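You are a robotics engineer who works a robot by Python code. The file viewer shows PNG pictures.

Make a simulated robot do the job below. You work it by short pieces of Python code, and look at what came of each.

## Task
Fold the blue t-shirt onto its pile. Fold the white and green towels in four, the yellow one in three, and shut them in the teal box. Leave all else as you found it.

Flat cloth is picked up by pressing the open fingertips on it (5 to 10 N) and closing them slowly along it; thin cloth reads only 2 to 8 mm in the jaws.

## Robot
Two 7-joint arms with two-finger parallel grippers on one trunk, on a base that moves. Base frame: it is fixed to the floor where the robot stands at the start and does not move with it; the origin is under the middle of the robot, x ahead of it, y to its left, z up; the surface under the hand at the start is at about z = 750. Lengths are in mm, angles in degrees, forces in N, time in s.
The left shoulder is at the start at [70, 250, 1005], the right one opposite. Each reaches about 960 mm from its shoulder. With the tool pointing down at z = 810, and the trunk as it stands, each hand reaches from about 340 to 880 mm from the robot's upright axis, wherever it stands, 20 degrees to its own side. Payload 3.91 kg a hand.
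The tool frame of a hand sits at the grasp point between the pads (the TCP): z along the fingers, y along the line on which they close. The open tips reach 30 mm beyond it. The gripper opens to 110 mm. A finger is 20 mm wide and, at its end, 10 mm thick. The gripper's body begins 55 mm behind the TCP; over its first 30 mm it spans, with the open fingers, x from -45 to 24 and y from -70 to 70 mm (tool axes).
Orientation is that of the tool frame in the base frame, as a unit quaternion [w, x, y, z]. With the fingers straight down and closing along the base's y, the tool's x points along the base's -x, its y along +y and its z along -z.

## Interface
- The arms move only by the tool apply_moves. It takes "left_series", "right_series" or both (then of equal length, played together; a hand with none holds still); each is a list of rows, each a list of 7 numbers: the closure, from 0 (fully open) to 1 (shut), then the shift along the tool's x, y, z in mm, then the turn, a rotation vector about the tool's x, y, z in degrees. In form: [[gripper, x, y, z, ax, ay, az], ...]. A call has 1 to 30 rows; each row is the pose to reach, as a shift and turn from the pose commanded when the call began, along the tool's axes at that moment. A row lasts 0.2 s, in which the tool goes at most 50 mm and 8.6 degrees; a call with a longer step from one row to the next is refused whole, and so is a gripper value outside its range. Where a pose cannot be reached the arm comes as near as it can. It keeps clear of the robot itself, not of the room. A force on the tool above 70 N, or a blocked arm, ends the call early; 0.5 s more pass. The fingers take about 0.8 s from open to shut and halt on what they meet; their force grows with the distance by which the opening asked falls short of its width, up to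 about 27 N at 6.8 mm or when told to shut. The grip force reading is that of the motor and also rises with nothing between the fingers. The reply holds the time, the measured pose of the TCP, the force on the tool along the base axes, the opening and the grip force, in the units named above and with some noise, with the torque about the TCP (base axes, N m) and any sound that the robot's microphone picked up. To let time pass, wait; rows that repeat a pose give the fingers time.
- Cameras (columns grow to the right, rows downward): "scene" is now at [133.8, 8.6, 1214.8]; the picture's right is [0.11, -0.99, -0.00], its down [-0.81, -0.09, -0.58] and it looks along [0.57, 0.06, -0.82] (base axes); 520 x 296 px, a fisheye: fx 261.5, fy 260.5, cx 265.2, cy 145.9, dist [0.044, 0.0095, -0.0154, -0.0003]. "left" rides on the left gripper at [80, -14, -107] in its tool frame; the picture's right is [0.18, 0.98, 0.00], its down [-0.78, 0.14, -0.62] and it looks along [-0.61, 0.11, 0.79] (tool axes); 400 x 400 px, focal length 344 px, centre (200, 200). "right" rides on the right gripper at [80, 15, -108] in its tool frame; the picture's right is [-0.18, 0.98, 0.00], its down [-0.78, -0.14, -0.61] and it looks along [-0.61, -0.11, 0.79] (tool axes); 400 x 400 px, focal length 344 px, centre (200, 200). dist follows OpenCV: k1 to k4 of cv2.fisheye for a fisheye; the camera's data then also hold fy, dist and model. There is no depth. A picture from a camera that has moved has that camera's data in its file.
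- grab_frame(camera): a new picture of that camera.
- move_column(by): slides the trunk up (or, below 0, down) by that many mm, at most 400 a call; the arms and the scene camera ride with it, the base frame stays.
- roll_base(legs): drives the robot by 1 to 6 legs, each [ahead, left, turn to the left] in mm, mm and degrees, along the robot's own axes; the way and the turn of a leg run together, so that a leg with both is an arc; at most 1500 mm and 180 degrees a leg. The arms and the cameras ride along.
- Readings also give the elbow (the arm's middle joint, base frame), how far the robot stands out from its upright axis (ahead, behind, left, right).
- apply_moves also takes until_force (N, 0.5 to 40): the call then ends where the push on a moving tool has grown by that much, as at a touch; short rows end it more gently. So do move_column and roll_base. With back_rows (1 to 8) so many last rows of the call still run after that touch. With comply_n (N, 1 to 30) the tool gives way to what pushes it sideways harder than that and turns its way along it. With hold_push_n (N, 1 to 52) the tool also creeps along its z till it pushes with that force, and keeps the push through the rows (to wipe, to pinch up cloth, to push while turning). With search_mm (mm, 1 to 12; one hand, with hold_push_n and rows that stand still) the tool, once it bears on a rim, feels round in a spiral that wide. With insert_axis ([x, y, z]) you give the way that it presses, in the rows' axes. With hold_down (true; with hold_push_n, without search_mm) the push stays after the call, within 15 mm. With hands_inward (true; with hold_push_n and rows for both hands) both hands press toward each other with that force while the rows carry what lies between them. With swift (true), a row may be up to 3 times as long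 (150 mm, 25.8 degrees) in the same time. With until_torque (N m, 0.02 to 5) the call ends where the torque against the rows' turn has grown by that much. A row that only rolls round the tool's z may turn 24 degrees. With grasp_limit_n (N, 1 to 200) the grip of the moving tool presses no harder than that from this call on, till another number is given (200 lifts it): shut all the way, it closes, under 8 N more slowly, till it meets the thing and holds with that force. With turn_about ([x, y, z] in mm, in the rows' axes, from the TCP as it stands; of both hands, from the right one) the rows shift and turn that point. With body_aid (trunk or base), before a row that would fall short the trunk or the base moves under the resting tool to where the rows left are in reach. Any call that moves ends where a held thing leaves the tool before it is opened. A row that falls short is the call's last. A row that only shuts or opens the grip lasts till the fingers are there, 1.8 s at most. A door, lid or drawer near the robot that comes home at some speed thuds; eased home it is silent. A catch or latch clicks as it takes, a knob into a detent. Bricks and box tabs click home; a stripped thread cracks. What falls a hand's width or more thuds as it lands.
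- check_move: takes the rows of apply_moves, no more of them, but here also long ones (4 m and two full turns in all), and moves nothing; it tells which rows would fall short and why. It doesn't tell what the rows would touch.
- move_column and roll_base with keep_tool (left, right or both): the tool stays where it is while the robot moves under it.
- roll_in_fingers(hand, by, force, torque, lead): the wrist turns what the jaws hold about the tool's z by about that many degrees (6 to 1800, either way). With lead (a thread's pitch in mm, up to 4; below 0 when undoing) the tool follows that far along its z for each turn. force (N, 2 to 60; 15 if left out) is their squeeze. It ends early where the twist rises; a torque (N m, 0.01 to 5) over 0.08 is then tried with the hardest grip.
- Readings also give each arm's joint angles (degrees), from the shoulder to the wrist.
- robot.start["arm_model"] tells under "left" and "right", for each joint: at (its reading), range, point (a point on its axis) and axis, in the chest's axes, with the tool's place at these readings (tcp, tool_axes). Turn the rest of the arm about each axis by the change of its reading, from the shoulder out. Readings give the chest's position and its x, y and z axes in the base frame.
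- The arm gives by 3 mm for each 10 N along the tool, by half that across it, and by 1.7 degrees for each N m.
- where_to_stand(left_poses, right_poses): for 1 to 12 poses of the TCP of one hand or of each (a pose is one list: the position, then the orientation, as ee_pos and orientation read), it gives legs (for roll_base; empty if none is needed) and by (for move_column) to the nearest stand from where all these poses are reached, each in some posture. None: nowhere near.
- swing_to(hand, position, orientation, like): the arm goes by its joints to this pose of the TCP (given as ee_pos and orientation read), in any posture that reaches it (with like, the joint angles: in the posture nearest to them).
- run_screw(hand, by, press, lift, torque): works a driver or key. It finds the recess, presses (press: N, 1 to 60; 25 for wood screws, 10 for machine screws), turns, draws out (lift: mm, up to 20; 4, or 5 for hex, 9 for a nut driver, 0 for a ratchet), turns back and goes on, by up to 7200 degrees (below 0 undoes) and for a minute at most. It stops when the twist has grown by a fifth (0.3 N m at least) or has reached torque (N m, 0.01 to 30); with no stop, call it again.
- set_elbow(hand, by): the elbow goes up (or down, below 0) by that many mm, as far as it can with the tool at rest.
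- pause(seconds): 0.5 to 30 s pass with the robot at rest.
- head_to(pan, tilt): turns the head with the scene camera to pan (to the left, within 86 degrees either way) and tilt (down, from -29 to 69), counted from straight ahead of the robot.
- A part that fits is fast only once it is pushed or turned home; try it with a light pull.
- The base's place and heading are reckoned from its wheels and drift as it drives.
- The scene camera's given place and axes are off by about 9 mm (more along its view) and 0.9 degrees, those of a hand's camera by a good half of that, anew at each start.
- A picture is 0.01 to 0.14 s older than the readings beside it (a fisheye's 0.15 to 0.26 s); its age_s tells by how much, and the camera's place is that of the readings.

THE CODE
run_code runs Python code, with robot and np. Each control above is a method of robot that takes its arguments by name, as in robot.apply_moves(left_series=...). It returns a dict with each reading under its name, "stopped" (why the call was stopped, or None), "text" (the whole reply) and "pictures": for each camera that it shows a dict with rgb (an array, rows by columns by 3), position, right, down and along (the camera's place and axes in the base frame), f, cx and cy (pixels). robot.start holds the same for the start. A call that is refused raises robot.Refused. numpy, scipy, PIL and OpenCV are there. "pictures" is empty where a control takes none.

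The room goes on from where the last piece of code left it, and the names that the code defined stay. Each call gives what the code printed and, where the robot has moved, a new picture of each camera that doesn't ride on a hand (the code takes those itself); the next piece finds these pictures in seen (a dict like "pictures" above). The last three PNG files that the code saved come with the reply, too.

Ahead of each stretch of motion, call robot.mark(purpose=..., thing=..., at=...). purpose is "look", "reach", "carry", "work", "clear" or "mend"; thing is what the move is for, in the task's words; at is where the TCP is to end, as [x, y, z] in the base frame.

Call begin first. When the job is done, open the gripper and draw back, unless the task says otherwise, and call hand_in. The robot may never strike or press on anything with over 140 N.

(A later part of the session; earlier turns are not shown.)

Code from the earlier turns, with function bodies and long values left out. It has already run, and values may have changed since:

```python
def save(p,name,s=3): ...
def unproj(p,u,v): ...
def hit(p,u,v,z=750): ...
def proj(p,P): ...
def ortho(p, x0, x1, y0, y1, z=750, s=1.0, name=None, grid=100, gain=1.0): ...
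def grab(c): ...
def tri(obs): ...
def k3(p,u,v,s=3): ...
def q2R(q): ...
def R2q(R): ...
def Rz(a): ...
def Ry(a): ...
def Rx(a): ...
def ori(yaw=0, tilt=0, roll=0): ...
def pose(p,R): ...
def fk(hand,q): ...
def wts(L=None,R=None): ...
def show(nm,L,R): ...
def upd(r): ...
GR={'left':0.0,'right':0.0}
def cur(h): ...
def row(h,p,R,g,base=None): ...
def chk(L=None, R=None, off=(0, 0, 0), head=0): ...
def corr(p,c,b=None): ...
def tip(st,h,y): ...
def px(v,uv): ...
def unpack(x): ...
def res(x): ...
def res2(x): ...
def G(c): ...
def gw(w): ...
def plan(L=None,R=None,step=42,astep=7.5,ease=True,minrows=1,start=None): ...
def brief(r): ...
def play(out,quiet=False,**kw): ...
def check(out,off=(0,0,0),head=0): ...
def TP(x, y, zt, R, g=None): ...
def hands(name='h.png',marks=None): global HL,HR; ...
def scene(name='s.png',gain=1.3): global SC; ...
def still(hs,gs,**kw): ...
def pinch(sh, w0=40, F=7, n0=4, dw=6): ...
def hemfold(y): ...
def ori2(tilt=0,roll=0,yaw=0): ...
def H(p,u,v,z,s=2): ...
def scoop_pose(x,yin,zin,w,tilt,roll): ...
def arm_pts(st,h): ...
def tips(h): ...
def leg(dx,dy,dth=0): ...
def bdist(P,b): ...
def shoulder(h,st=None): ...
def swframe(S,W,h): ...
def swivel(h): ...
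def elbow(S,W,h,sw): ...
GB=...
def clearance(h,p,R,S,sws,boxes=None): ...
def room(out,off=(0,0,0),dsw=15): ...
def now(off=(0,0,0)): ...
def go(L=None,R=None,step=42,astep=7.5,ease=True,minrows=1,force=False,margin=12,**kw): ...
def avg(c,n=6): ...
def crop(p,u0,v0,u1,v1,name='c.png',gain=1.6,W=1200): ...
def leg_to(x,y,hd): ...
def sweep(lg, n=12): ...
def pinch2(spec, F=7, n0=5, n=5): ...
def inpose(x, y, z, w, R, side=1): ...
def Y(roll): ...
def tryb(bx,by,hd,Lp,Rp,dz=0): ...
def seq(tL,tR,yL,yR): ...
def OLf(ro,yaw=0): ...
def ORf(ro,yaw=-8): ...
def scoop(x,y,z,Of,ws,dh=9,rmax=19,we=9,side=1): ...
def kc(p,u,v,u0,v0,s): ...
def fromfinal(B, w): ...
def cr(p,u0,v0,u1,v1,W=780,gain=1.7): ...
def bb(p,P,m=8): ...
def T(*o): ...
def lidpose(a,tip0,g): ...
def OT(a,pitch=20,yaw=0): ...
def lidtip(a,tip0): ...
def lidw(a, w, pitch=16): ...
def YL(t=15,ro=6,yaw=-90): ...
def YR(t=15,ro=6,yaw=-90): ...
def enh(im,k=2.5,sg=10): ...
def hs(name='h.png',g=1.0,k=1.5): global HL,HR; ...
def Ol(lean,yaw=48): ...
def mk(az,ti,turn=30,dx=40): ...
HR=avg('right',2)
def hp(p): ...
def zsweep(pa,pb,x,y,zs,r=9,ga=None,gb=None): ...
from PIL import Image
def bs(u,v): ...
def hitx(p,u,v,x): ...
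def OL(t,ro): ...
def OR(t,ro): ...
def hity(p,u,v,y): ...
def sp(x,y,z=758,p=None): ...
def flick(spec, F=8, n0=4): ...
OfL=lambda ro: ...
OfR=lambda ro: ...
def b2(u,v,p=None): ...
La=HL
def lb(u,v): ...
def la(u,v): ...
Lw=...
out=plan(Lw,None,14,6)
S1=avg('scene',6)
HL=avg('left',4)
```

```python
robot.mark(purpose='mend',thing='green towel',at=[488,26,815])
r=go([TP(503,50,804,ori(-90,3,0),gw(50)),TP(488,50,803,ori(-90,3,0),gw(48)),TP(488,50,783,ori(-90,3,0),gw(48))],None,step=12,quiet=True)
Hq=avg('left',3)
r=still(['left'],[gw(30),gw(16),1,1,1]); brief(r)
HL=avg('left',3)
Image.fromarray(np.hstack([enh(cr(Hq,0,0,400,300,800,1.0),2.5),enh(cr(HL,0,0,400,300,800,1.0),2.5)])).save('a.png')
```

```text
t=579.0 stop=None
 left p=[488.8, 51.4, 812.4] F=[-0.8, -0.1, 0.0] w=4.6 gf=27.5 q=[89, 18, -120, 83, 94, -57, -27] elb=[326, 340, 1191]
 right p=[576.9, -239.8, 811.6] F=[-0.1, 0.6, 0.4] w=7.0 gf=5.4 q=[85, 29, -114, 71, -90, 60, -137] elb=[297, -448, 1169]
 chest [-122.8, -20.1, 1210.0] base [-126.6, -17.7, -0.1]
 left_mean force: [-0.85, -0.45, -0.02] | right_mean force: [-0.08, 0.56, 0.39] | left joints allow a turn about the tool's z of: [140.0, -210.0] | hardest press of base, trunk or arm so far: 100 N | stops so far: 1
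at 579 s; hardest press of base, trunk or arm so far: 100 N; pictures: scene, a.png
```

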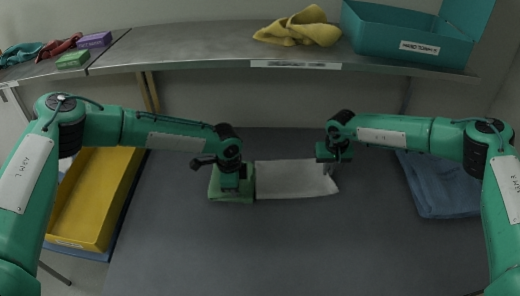

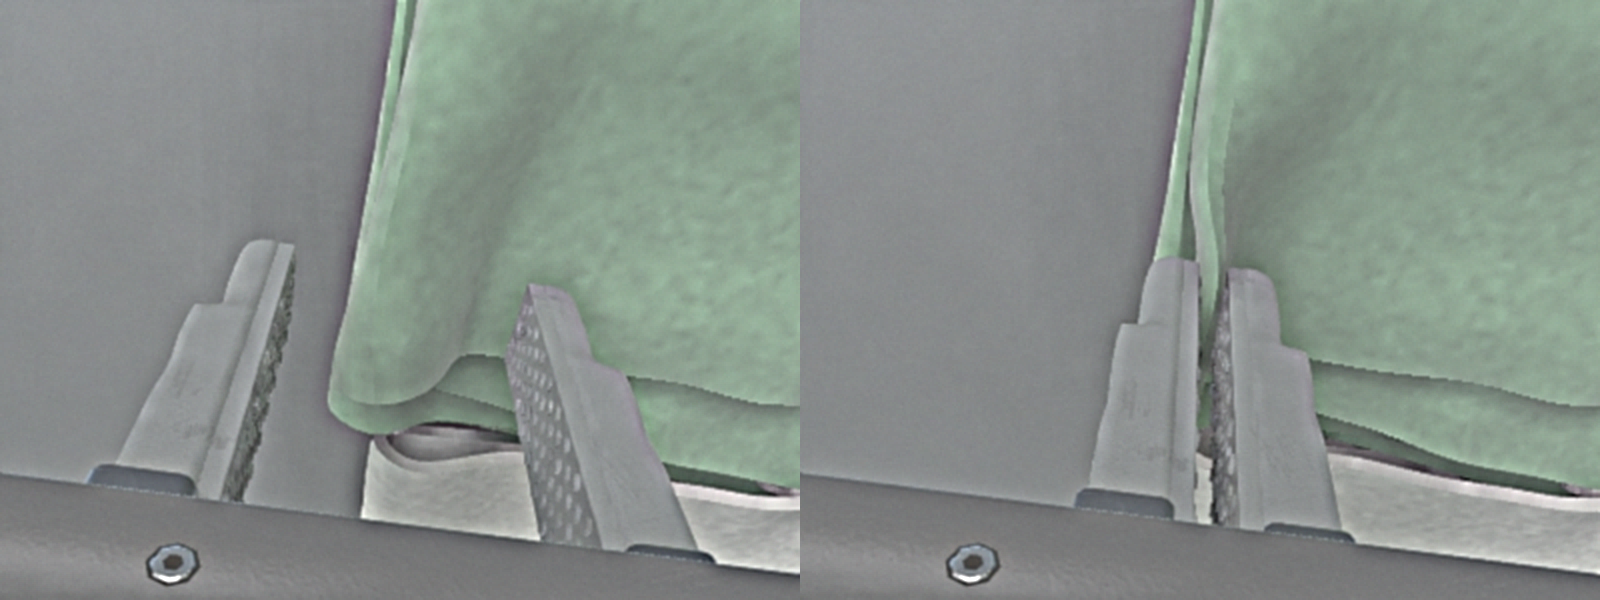

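```python
r=go([TP(489,38,790,ori(-90,3,10),1),TP(490,23,785,ori(-90,3,25),1)],None,step=8,astep=6)
HL=avg('left',4); S1=avg('scene',6)
Image.fromarray(enh(cr(HL,0,0,400,300,1200,1.0),2.5)).save('a.png')
Image.fromarray(enh(cr(S1,195,150,275,215,1100,2.0),2)).save('b.png')
```

```text
t=580.6 stop=None
 left p=[476.5, 24.1, 811.8] F=[-1.4, -0.5, 0.0] w=4.3 gf=27.6 q=[89, 17, -124, 97, 53, -54, 11] elb=[328, 333, 1194]
 right p=[576.9, -240.2, 811.8] F=[-0.3, 0.4, 0.4] w=7.0 gf=4.5 q=[84, 29, -113, 71, -90, 60, -137] elb=[297, -448, 1168]
 chest [-123.1, -20.5, 1210.1] base [-126.6, -17.7, -0.1]
 left joints allow a turn about the tool's z of: [200.0, -240.0] | hardest press of base, trunk or arm so far: 100 N | stops so far: 1
at 581 s; hardest press of base, trunk or arm so far: 100 N; pictures: scene, a.png, b.png
```

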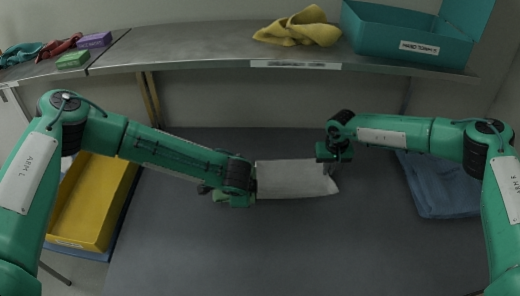

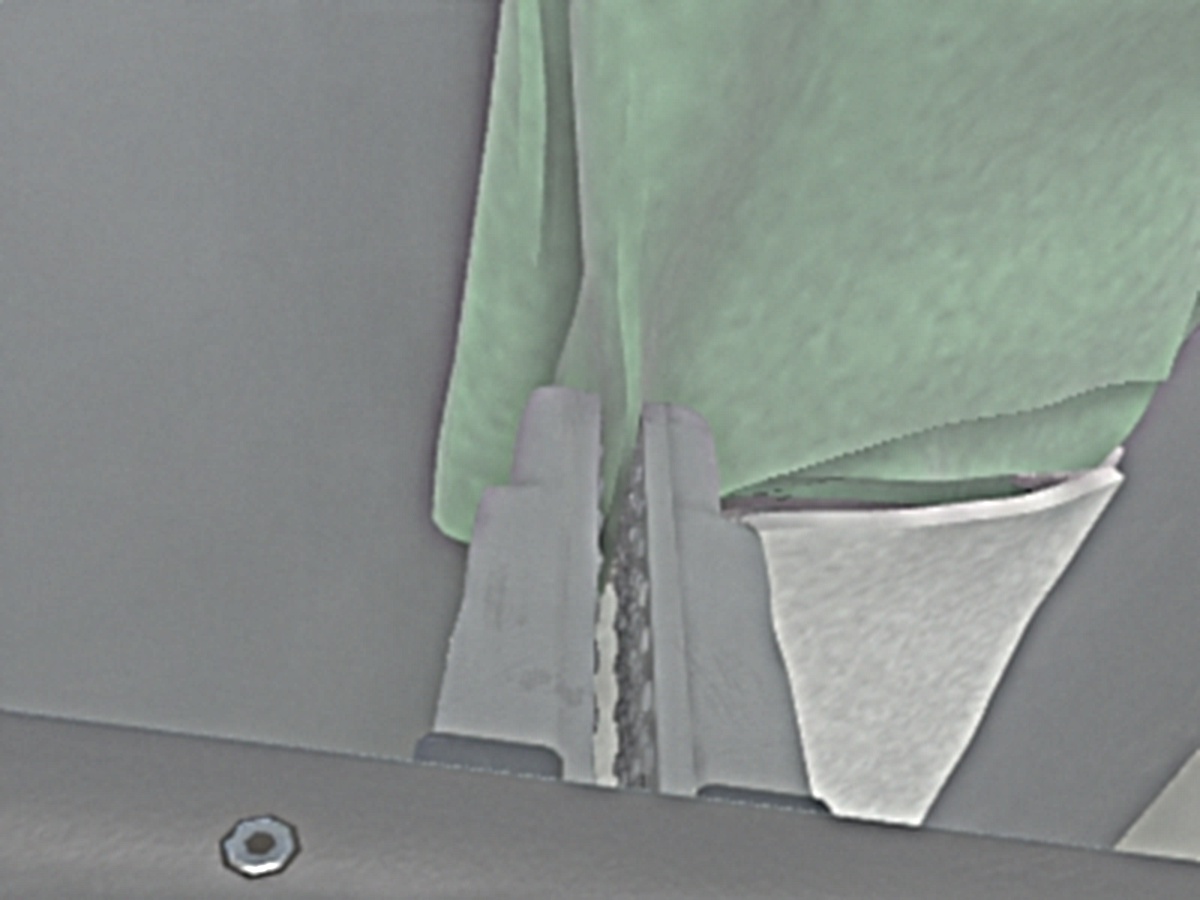

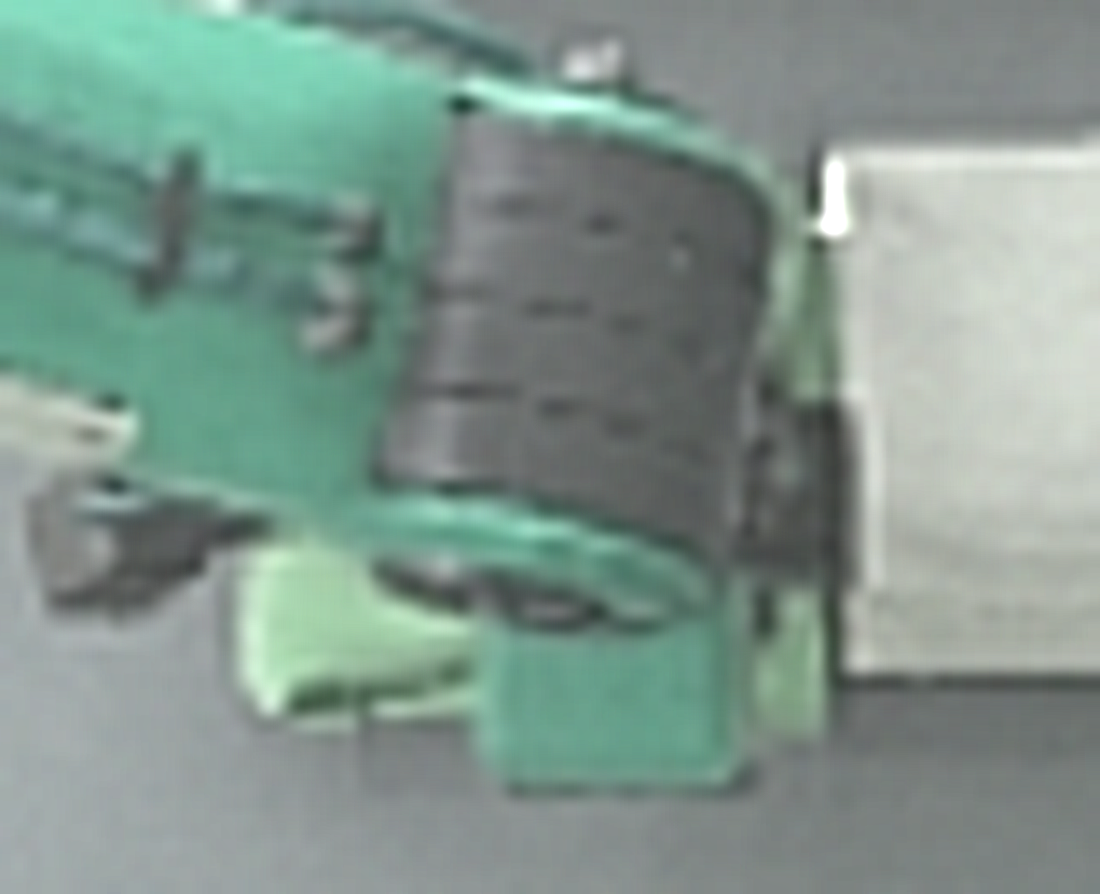

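```python
robot.mark(purpose='clear',thing='green towel',at=[400,190,865])
r=go([TP(487,23,785,ori(-90,3,25),gw(20)),TP(460,23,784,ori(-90,3,22),gw(22)),TP(430,60,812,ori(-90,6,16),gw(34)),TP(405,170,835,ori(-90,12,10),gw(50))],None,step=26,astep=6)
HL=avg('left',4); S1=avg('scene',6)
Image.fromarray(enh(cr(HL,0,0,400,300,1000,1.0),2.5)).save('a.png')
Image.fromarray(enh(cr(S1,195,150,275,215,1100,2.0),2)).save('b.png')
ortho(S1,420,700,-300,200,z=770,s=2.8,name='o.png',grid=50,gain=1.7)
```

```text
t=583.8 stop=None
 left p=[401.1, 176.3, 862.4] F=[-1.0, -0.3, -0.2] w=50.4 gf=0.1 q=[95, 47, -123, 114, 73, -47, -16] elb=[228, 510, 1227]
 right p=[576.9, -239.3, 811.9] F=[0.0, 0.4, 0.4] w=7.0 gf=5.5 q=[84, 29, -114, 71, -90, 60, -137] elb=[298, -447, 1169]
 chest [-123.4, -19.4, 1213.2] base [-126.6, -17.7, -0.1]
 left joints allow a turn about the tool's z of: [160.0, -190.0] | hardest press of base, trunk or arm so far: 100 N | stops so far: 1
at 584 s; hardest press of base, trunk or arm so far: 100 N; pictures: scene, a.png, b.png, o.png
```

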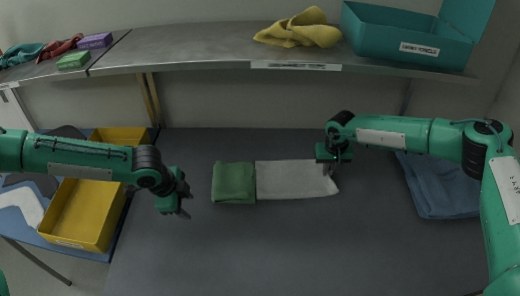

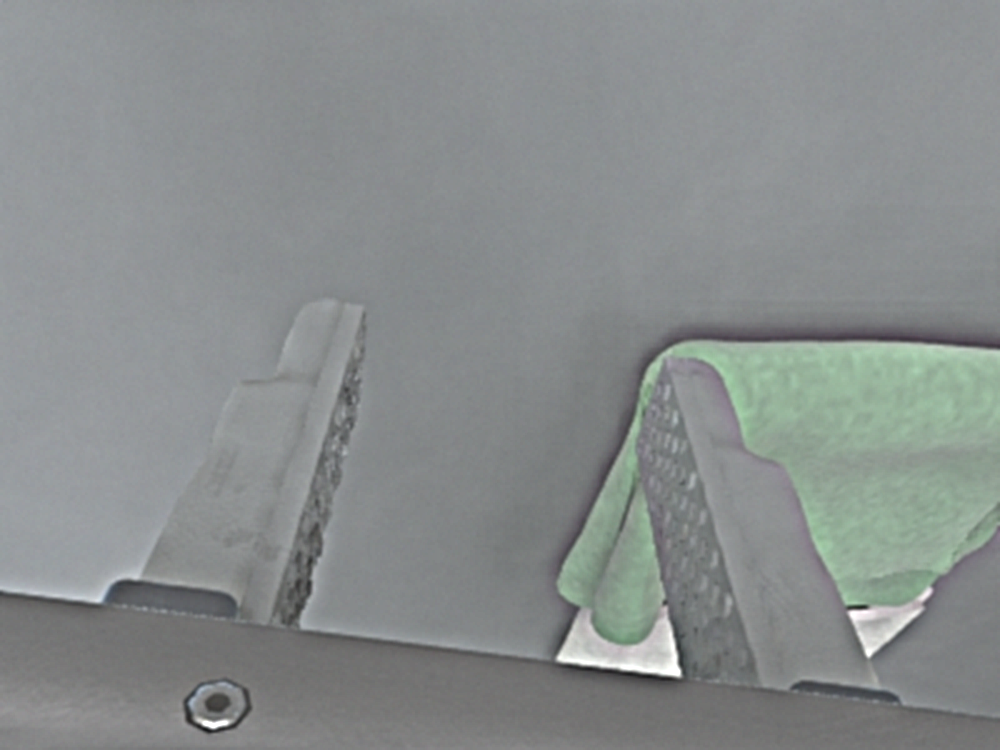

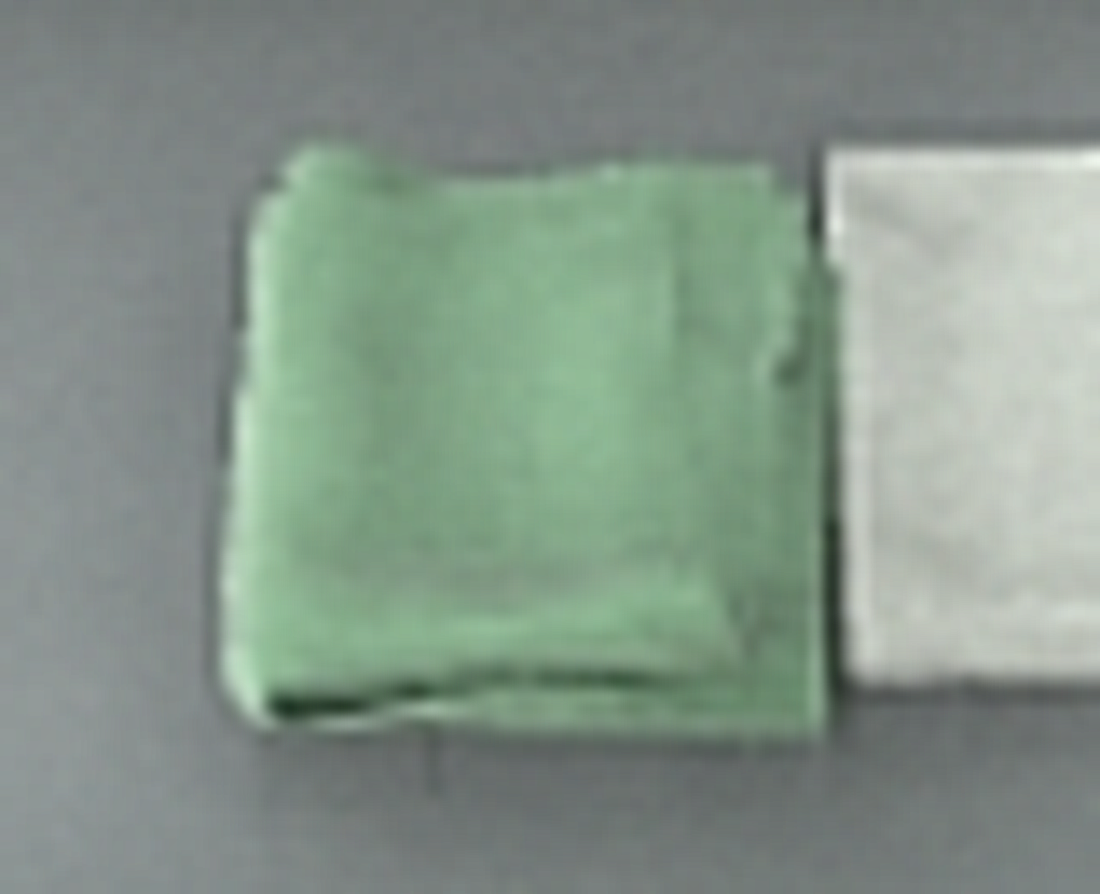

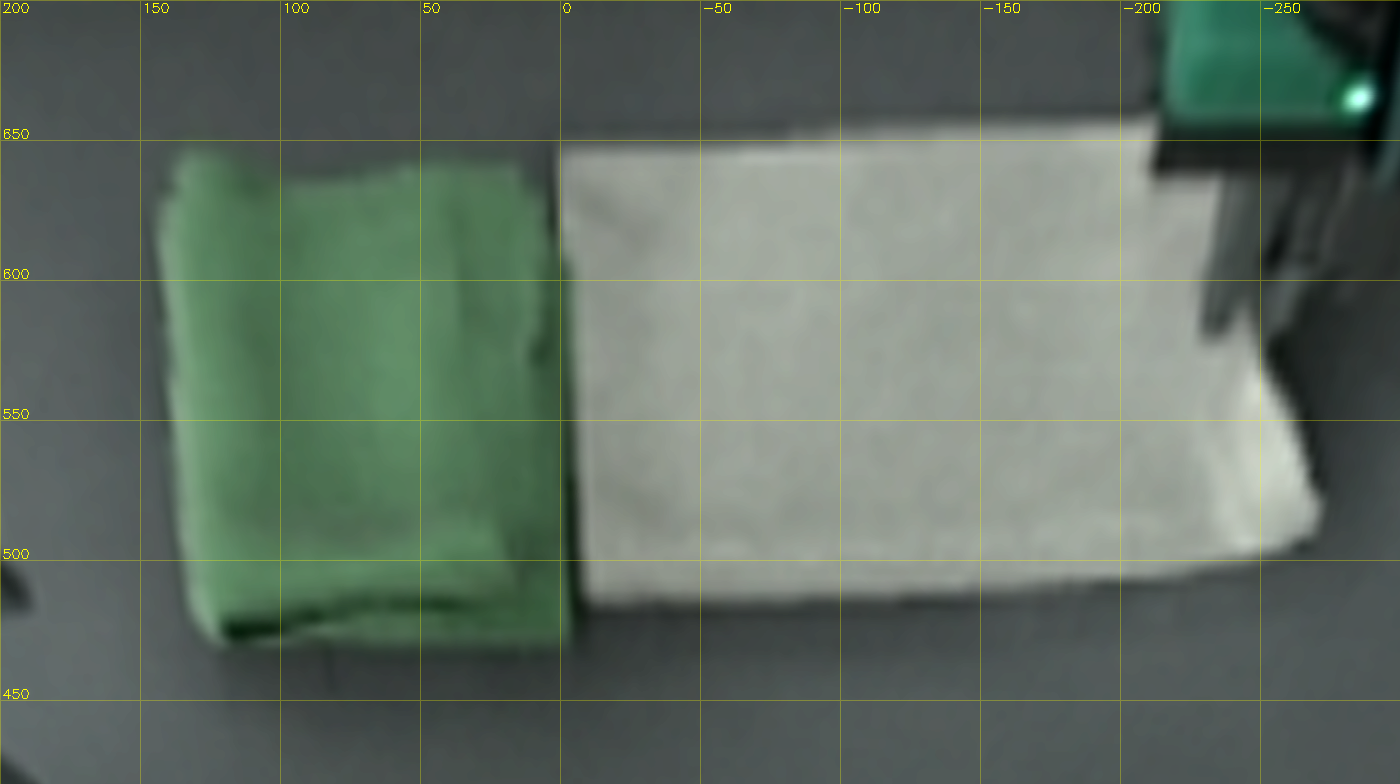

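```python
robot.mark(purpose='work',thing='white towel',at=[567,-28,815])
Rw=[TP(576,-198,828,ori(-5,6,-2),1),TP(572,-140,856,ori(-14,7,-6),1),TP(570,-88,828,ori(-14,6,-14),1),TP(569,-40,792,ori(-6,5,-20),1)]
out=plan(None,Rw,24,7); print(check(out),room(out),len(out['right']))
r=go(None,Rw,step=24)
hs(); S1=avg('scene',6)
Image.fromarray(enh(cr(S1,190,130,340,220,1500,1.9),1.5)).save('b.png')
```

```text
every row is in reach {'right': (13, 'fore/shelf', 5)} 12
t=587.3 stop=None
 left p=[401.0, 176.7, 862.3] F=[-1.2, -0.3, -0.1] w=50.4 gf=0.1 q=[95, 47, -123, 114, 73, -47, -16] elb=[228, 510, 1227]
 right p=[569.1, -29.9, 819.2] F=[-0.1, 0.1, 0.2] w=6.7 gf=3.9 q=[82, -5, -118, 48, -92, 80, -116] elb=[333, -219, 1152]
 chest [-123.3, -18.1, 1213.3] base [-126.6, -17.7, -0.1]
 right joints allow a turn about the tool's z of: [290.0, -50.0] | hardest press of base, trunk or arm so far: 100 N | stops so far: 1
at 588 s; hardest press of base, trunk or arm so far: 100 N; pictures: scene, h.png, b.png
```

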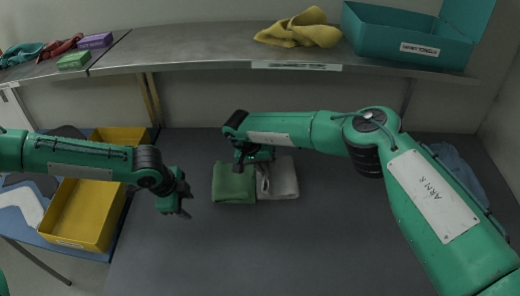

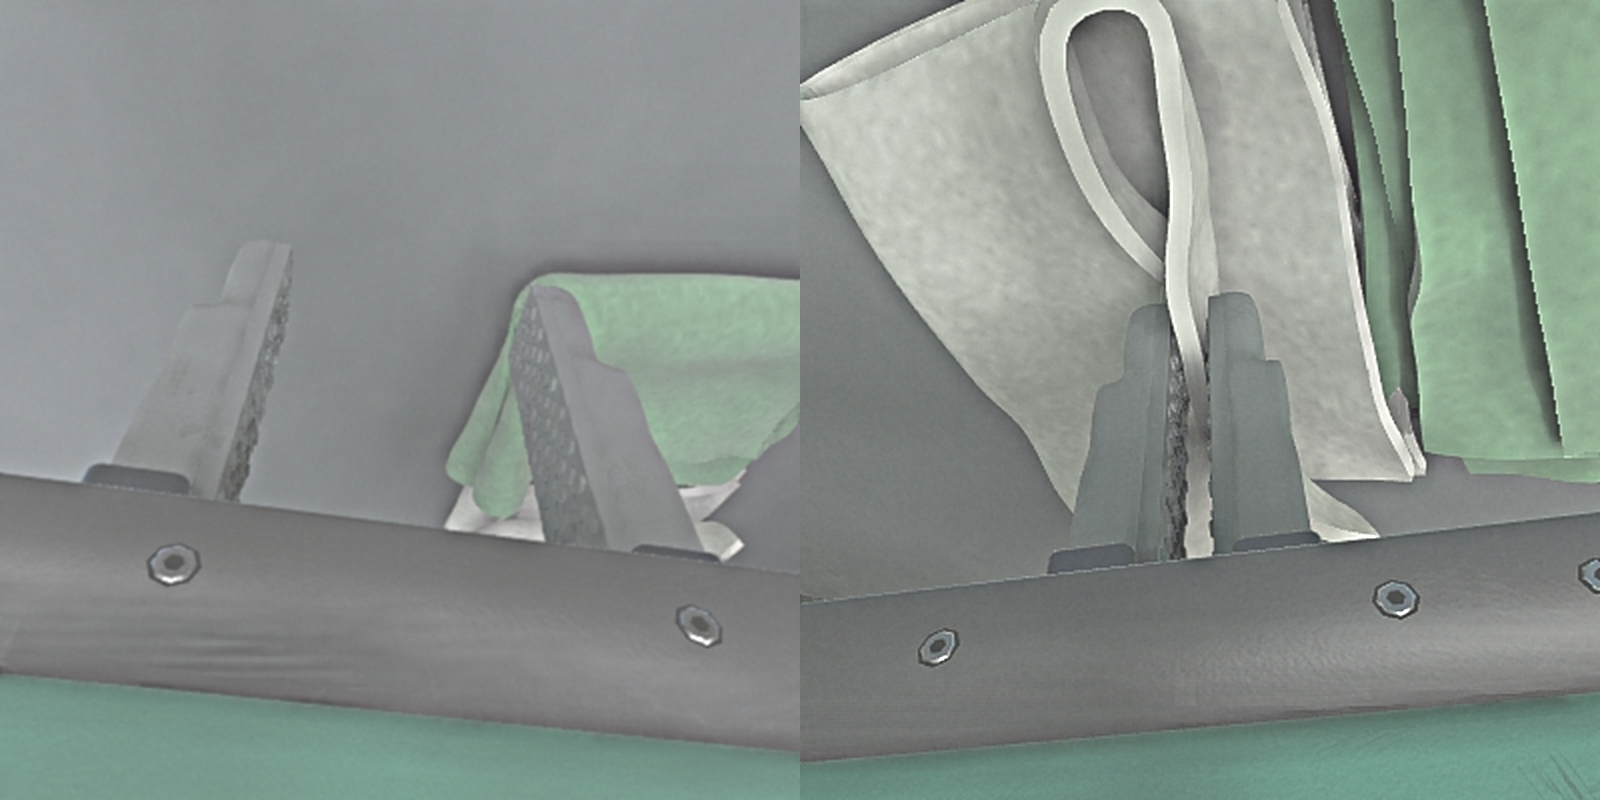

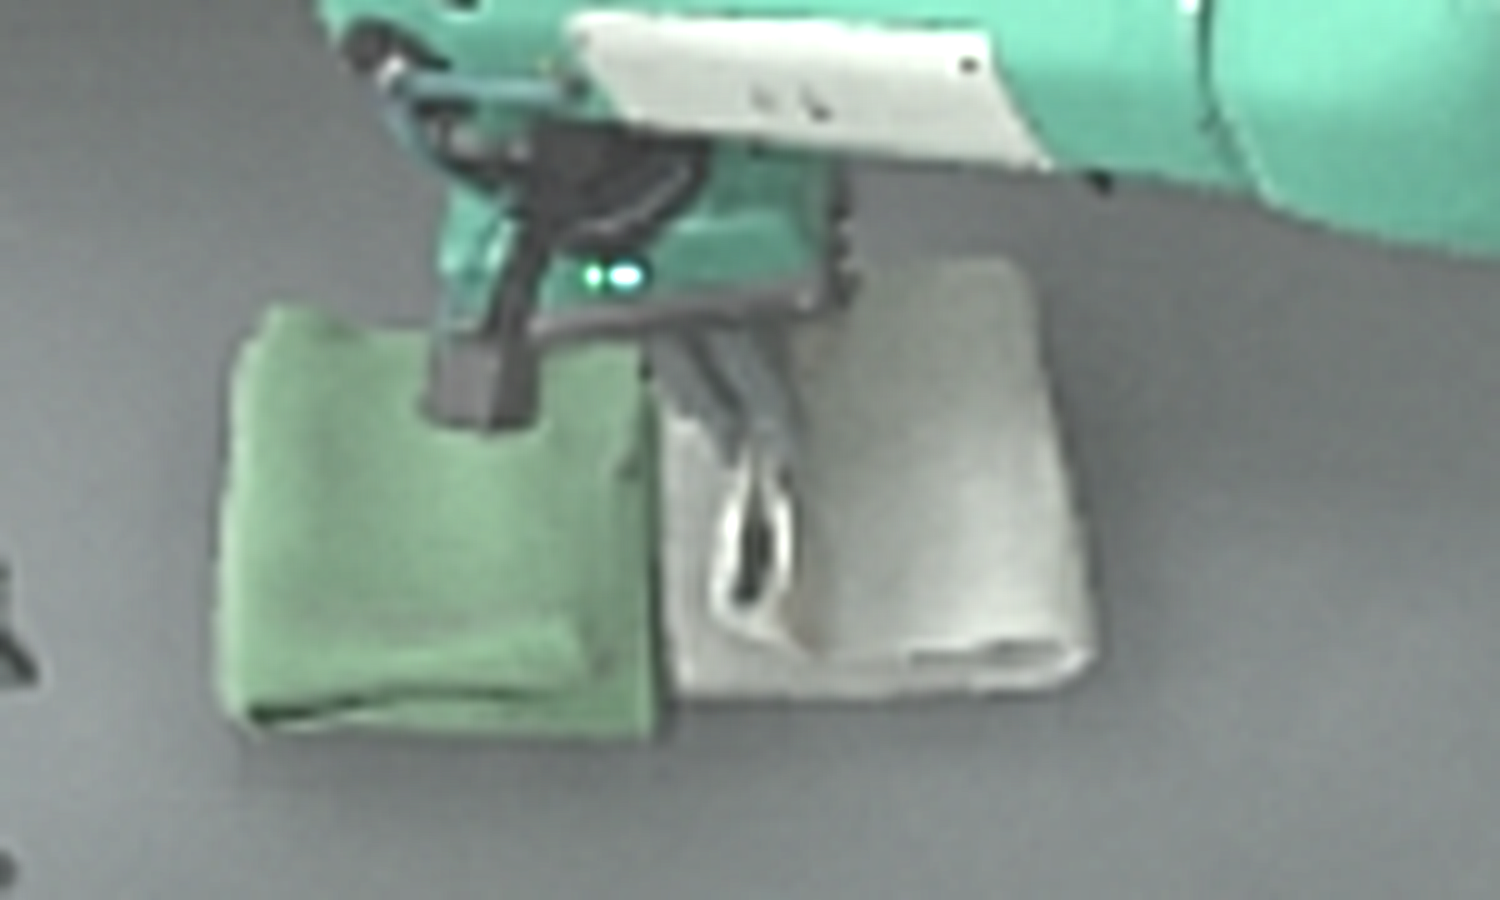

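```python
robot.mark(purpose='work',thing='white towel',at=[567,-12,805])
R1_=[TP(569,-29,782,ori(-3,4,-27),1),TP(569,-25,779,ori(-2,4,-30),1)]
R2_=[TP(568,-22,779,ori(-2,4,-30),gw(26)),TP(562,-6,780,ori(-2,4,-26),gw(28)),TP(552,10,783,ori(-2,5,-20),gw(28)),TP(520,0,825,ori(-25,10,-8),gw(36)),TP(430,-80,830,ori(-90,-10,10),gw(50))]
out=plan(None,R1_+R2_,16,7); print(check(out),room(out),len(out['right']))
r=go(None,R1_,step=10,astep=5,quiet=True)
robot.mark(purpose='clear',thing='white towel',at=[425,-85,858])
r=go(None,R2_[:3],step=14,quiet=True)
r=go(None,R2_[3:],step=30,astep=8)
hs(); S1=avg('scene',6)
Image.fromarray(enh(cr(S1,190,130,340,220,1500,1.9),1.5)).save('b.png')
```

```text
every row is in reach {'right': (60, 'fore/shelf', 7)} 19
t=594.5 stop=None
 left p=[401.0, 176.2, 862.4] F=[-1.2, -0.7, -0.2] w=50.4 gf=0.1 q=[95, 47, -123, 114, 73, -47, -16] elb=[228, 510, 1227]
 right p=[424.9, -85.5, 857.4] F=[0.0, 0.4, 0.5] w=50.6 gf=0.1 q=[84, 30, -109, 105, -110, 58, -8] elb=[294, -454, 1172]
 chest [-123.8, -19.2, 1213.2] base [-126.6, -17.7, -0.1]
 right joints allow a turn about the tool's z of: [190.0, -170.0] | hardest press of base, trunk or arm so far: 100 N | stops so far: 1
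at 595 s; hardest press of base, trunk or arm so far: 100 N; pictures: scene, h.png, b.png
```

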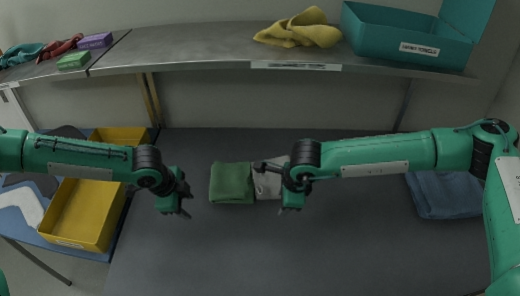

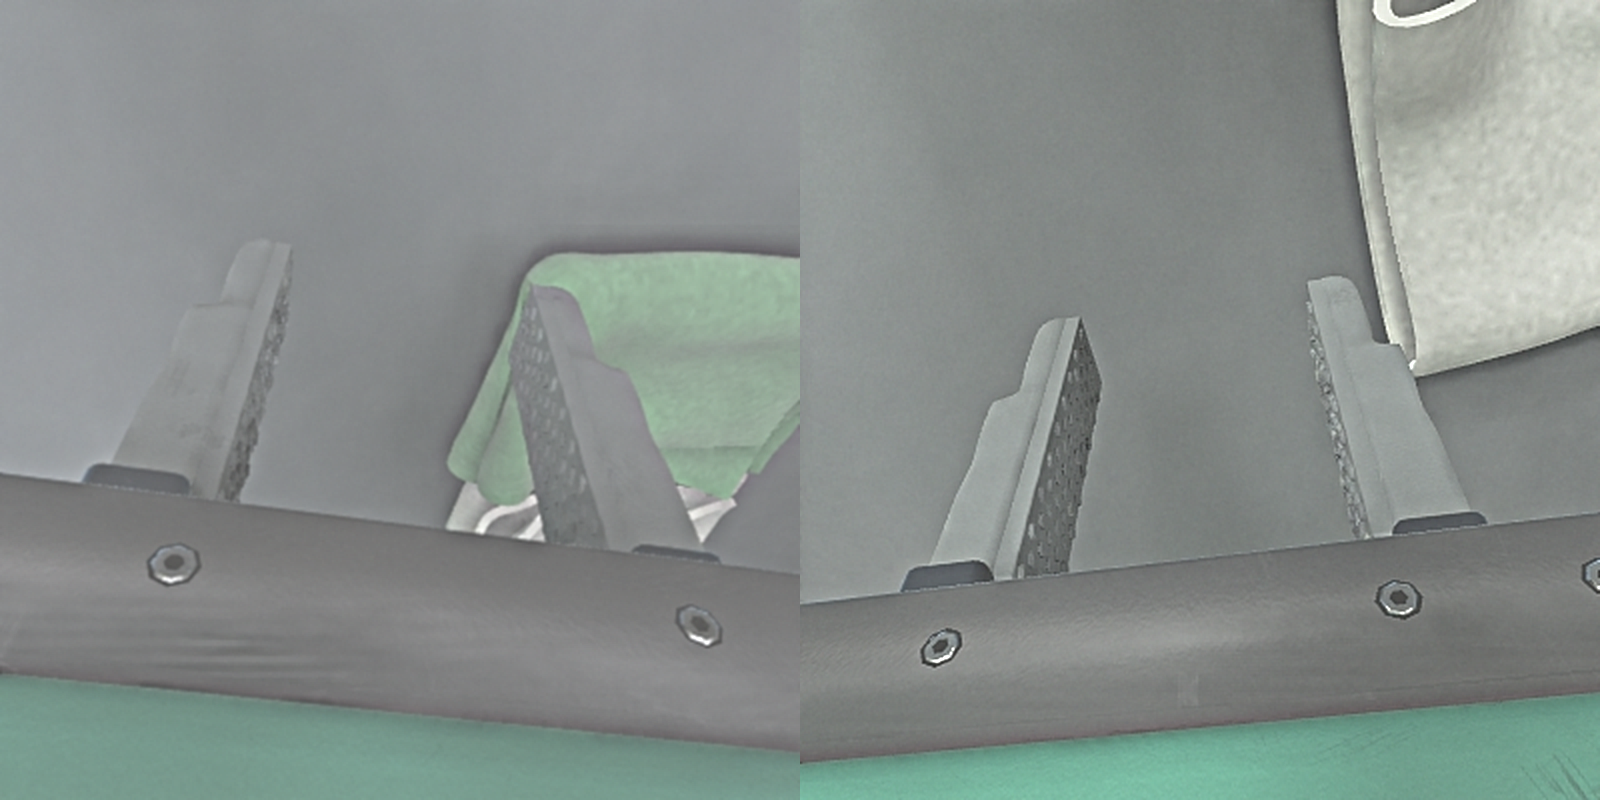

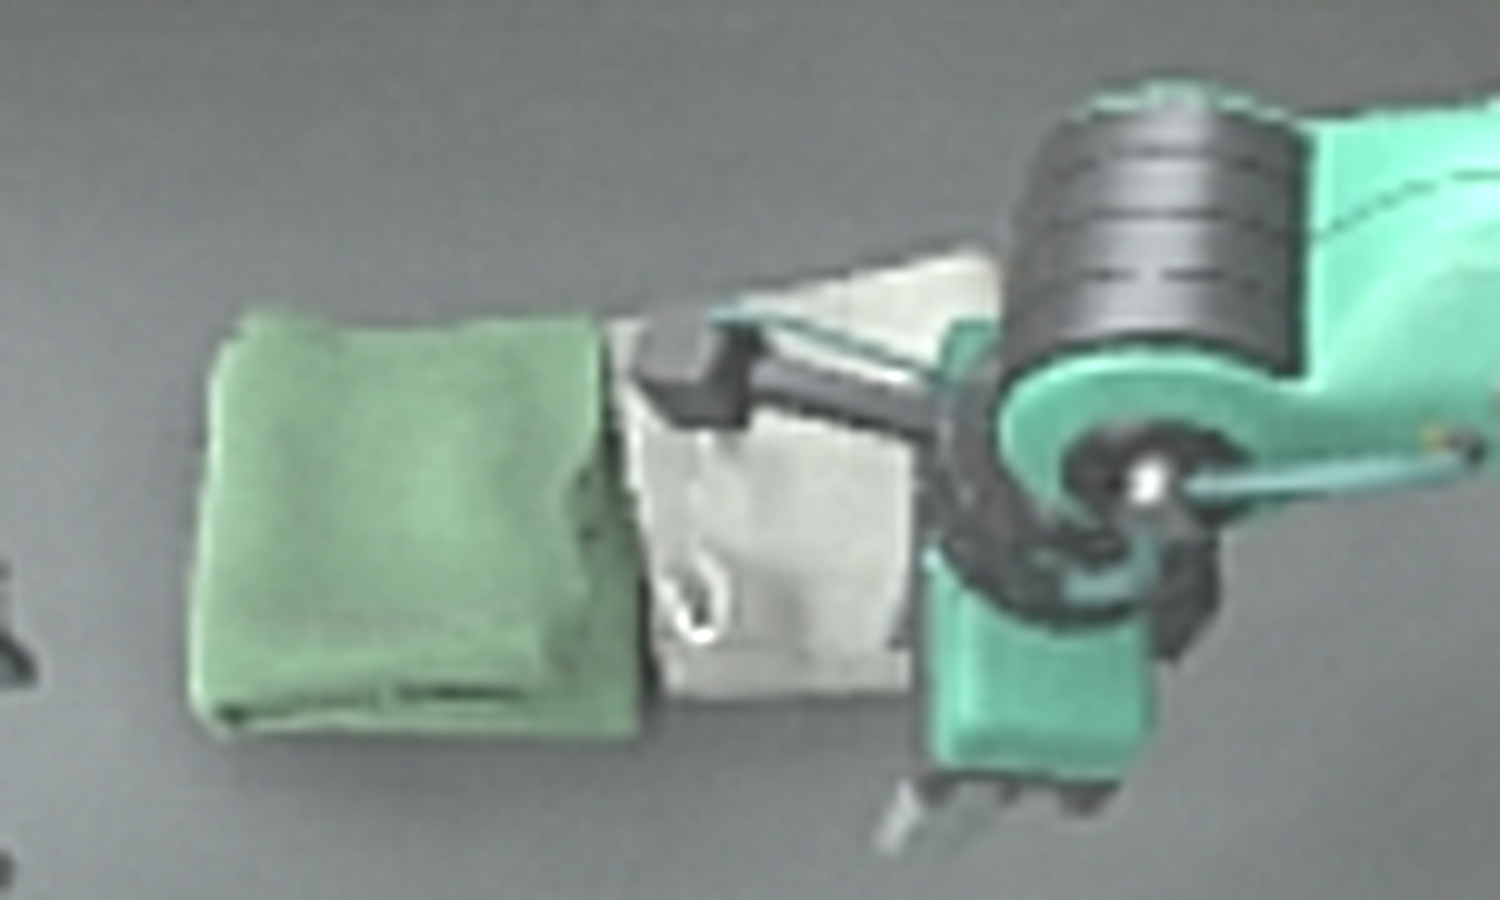

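```python
print(GB.min(0),GB.max(0))
robot.mark(purpose='reach',thing='green and white towels',at=[470,88,848])
OfL=lambda ro: ori(-90,8,ro); OfR=lambda ro: ori(-90,-4,ro)
Lw=[TP(482,84,822,OfL(14),gw(52))]; Rw=[TP(494,-73,822,OfR(14),gw(52))]
out=plan(Lw,Rw,30,7); print(check(out),room(out),len(out['right']))
r=go(Lw,Rw,step=30)
hs(); S1=avg('scene',6)
```

```text
[ -66  -72 -150] [100  72 -55]
every row is in reach {'left': (107, 'fore/shelf', 4), 'right': (101, 'fore/shelf', 4)} 5
t=596.7 stop=None
 left p=[474.2, 88.0, 848.5] F=[-1.1, -0.6, -0.2] w=50.4 gf=0.0 q=[92, 30, -120, 100, 72, -50, -11] elb=[299, 412, 1215]
 right p=[487.1, -75.4, 850.2] F=[-0.1, 0.5, 0.3] w=50.6 gf=0.0 q=[86, 23, -110, 94, -110, 61, -10] elb=[315, -410, 1175]
 chest [-123.1, -19.6, 1210.1] base [-126.6, -17.7, -0.1]
 left joints allow a turn about the tool's z of: [160.0, -190.0] | right joints allow a turn about the tool's z of: [220.0, -160.0] | hardest press of base, trunk or arm so far: 100 N | stops so far: 1
at 597 s; hardest press of base, trunk or arm so far: 100 N; pictures: scene, h.png
```

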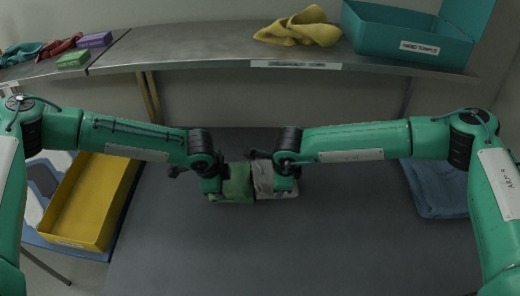

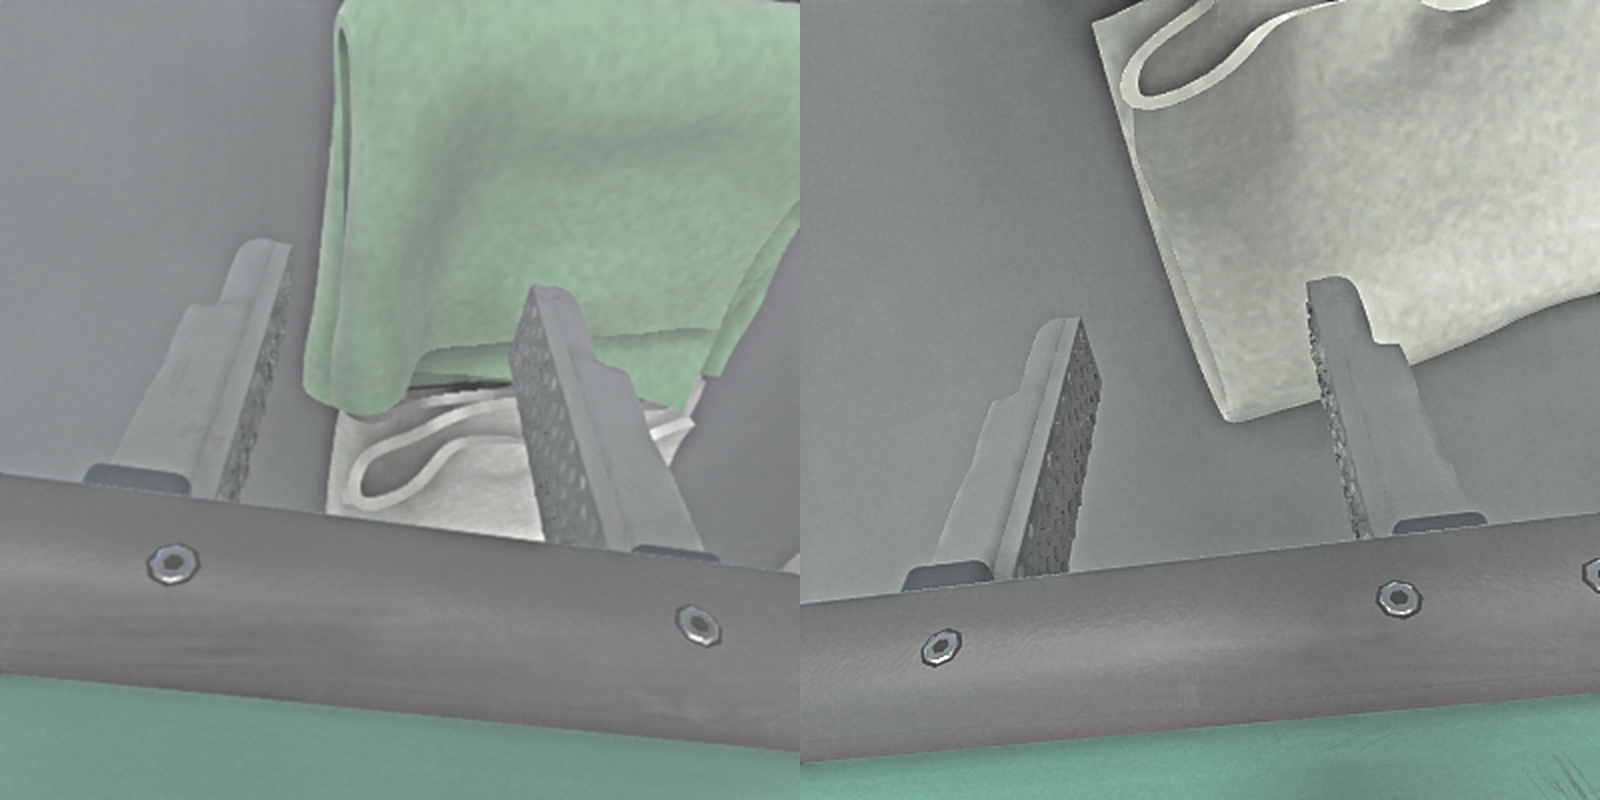

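```python
print('white tube end',T((HL,352/2,495/2),(HR,(1125-800)/2,92/2)))
print('white near inner corner',hit(HR,(1095-800)/2,20/2,764),'outer',hit(HR,(1228-800)/2,420/2,772))
a=ortho(HL,440,660,-60,170,z=772,s=3.6,grid=20); b=ortho(HR,440,660,-180,30,z=770,s=3.6,grid=20)
Image.fromarray(np.hstack([a,b])).save('a.png')
```

```text
white tube end (array([491.7, -23.8, 796.5]), [1.9, 1.9])
white near inner corner [493.88 -10.75 764.  ] outer [ 504.   -136.21  772.  ]
at 597 s; hardest press of base, trunk or arm so far: 100 N; pictures: a.png
```

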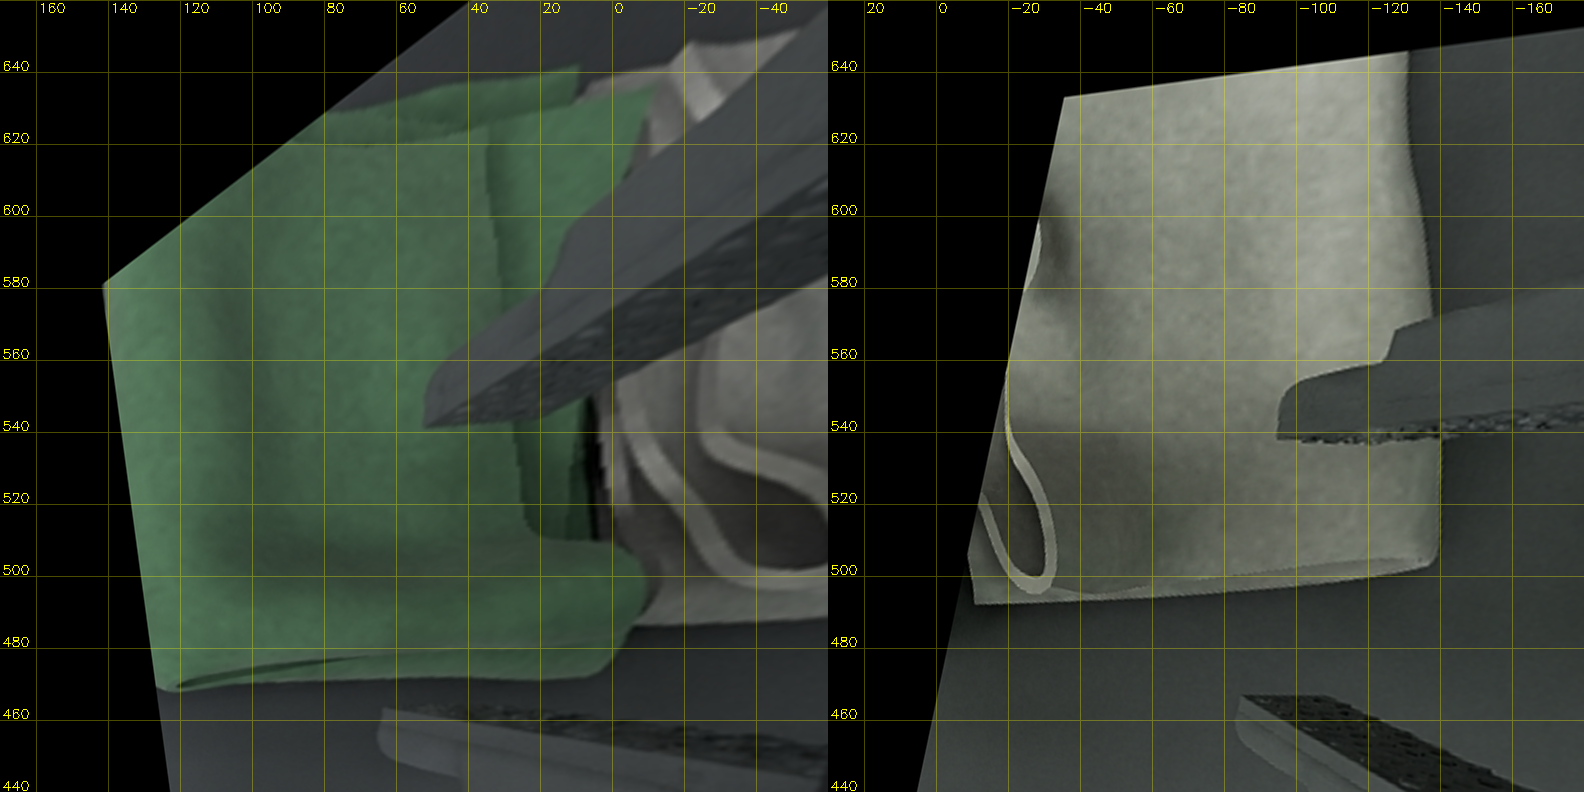

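```python
def flick(spec,n0=3,we=4):
    args={}
    for h,(Of,side,w0,ws,rolls) in spec.items():
        p,R=cur(h); P=p+R@np.array([0,side*w0/2,29.])
        rows=[[gw(w0),0,0,0,0,0,0]]*n0
        for w,ro in zip(ws,rolls):
            q,Q,_=inpose(*P,max(w,we),Of(ro),side); rows.append(row(h,q,Q,gw(w)))
        args[h+'_series']=rows
    return args
robot.mark(purpose='reach',thing='green and white towels',at=[488,88,792])
OfL=lambda ro: ori(-90,7,ro); OfR=lambda ro: ori(-88,-4,ro)
r=go([inpose(509,84,773,52,OfL(14))],[inpose(531,-63,773,52,OfR(14))],step=18)
Hq=(avg('left',2),avg('right',2))
ws=[45,38,31,25,20,0,0,0,0]; ros=[15,17,20,23,26,28,28,28,28]
a=flick({'left':(OfL,1,52,ws,ros),'right':(OfR,1,52,ws,ros)},n0=4,we=14)
r=upd(robot.apply_moves(**a,hold_push_n=7)); GR['left']=GR['right']=1.0; brief(r)
print(tips('left'),tips('right'))
hs()
```

```text
t=598.8 stop=None
 left p=[477.1, 86.2, 795.6] F=[-1.2, -0.5, -0.3] w=50.4 gf=0.0 q=[88, 27, -122, 95, 69, -47, -9] elb=[306, 395, 1183]
 right p=[499.1, -65.6, 794.9] F=[-0.1, 0.2, 0.6] w=50.6 gf=0.1 q=[81, 20, -112, 87, -112, 57, -14] elb=[317, -388, 1141]
 chest [-123.1, -19.7, 1209.6] base [-126.6, -17.7, -0.1]
 left joints allow a turn about the tool's z of: [170.0, -250.0] | right joints allow a turn about the tool's z of: [230.0, -160.0] | hardest press of base, trunk or arm so far: 100 N | stops so far: 1
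t=601.6 stop=None
 left p=[491.2, 84.6, 789.0] F=[-2.9, -0.3, 4.5] w=9.1 gf=26.5 q=[84, 28, -121, 98, 43, -49, 8] elb=[301, 400, 1160]
 right p=[513.2, -64.0, 789.5] F=[-1.0, 1.1, 6.4] w=8.6 gf=27.2 q=[79, 20, -113, 90, -134, 55, 0] elb=[314, -391, 1128]
 chest [-124.8, -19.4, 1209.8] base [-126.6, -17.7, -0.1]
 left_mean force: [-2.08, -0.59, 4.15] | right_mean force: [-0.81, 1.18, 5.51] | left joints allow a turn about the tool's z of: [200.0, -250.0] | right joints allow a turn about the tool's z of: [210.0, -190.0] | hardest press of base, trunk or arm so far: 100 N | stops so far: 1
[504.83  81.46 763.59] [526.77 -61.66 763.98]
at 602 s; hardest press of base, trunk or arm so far: 100 N; pictures: scene, h.png
```

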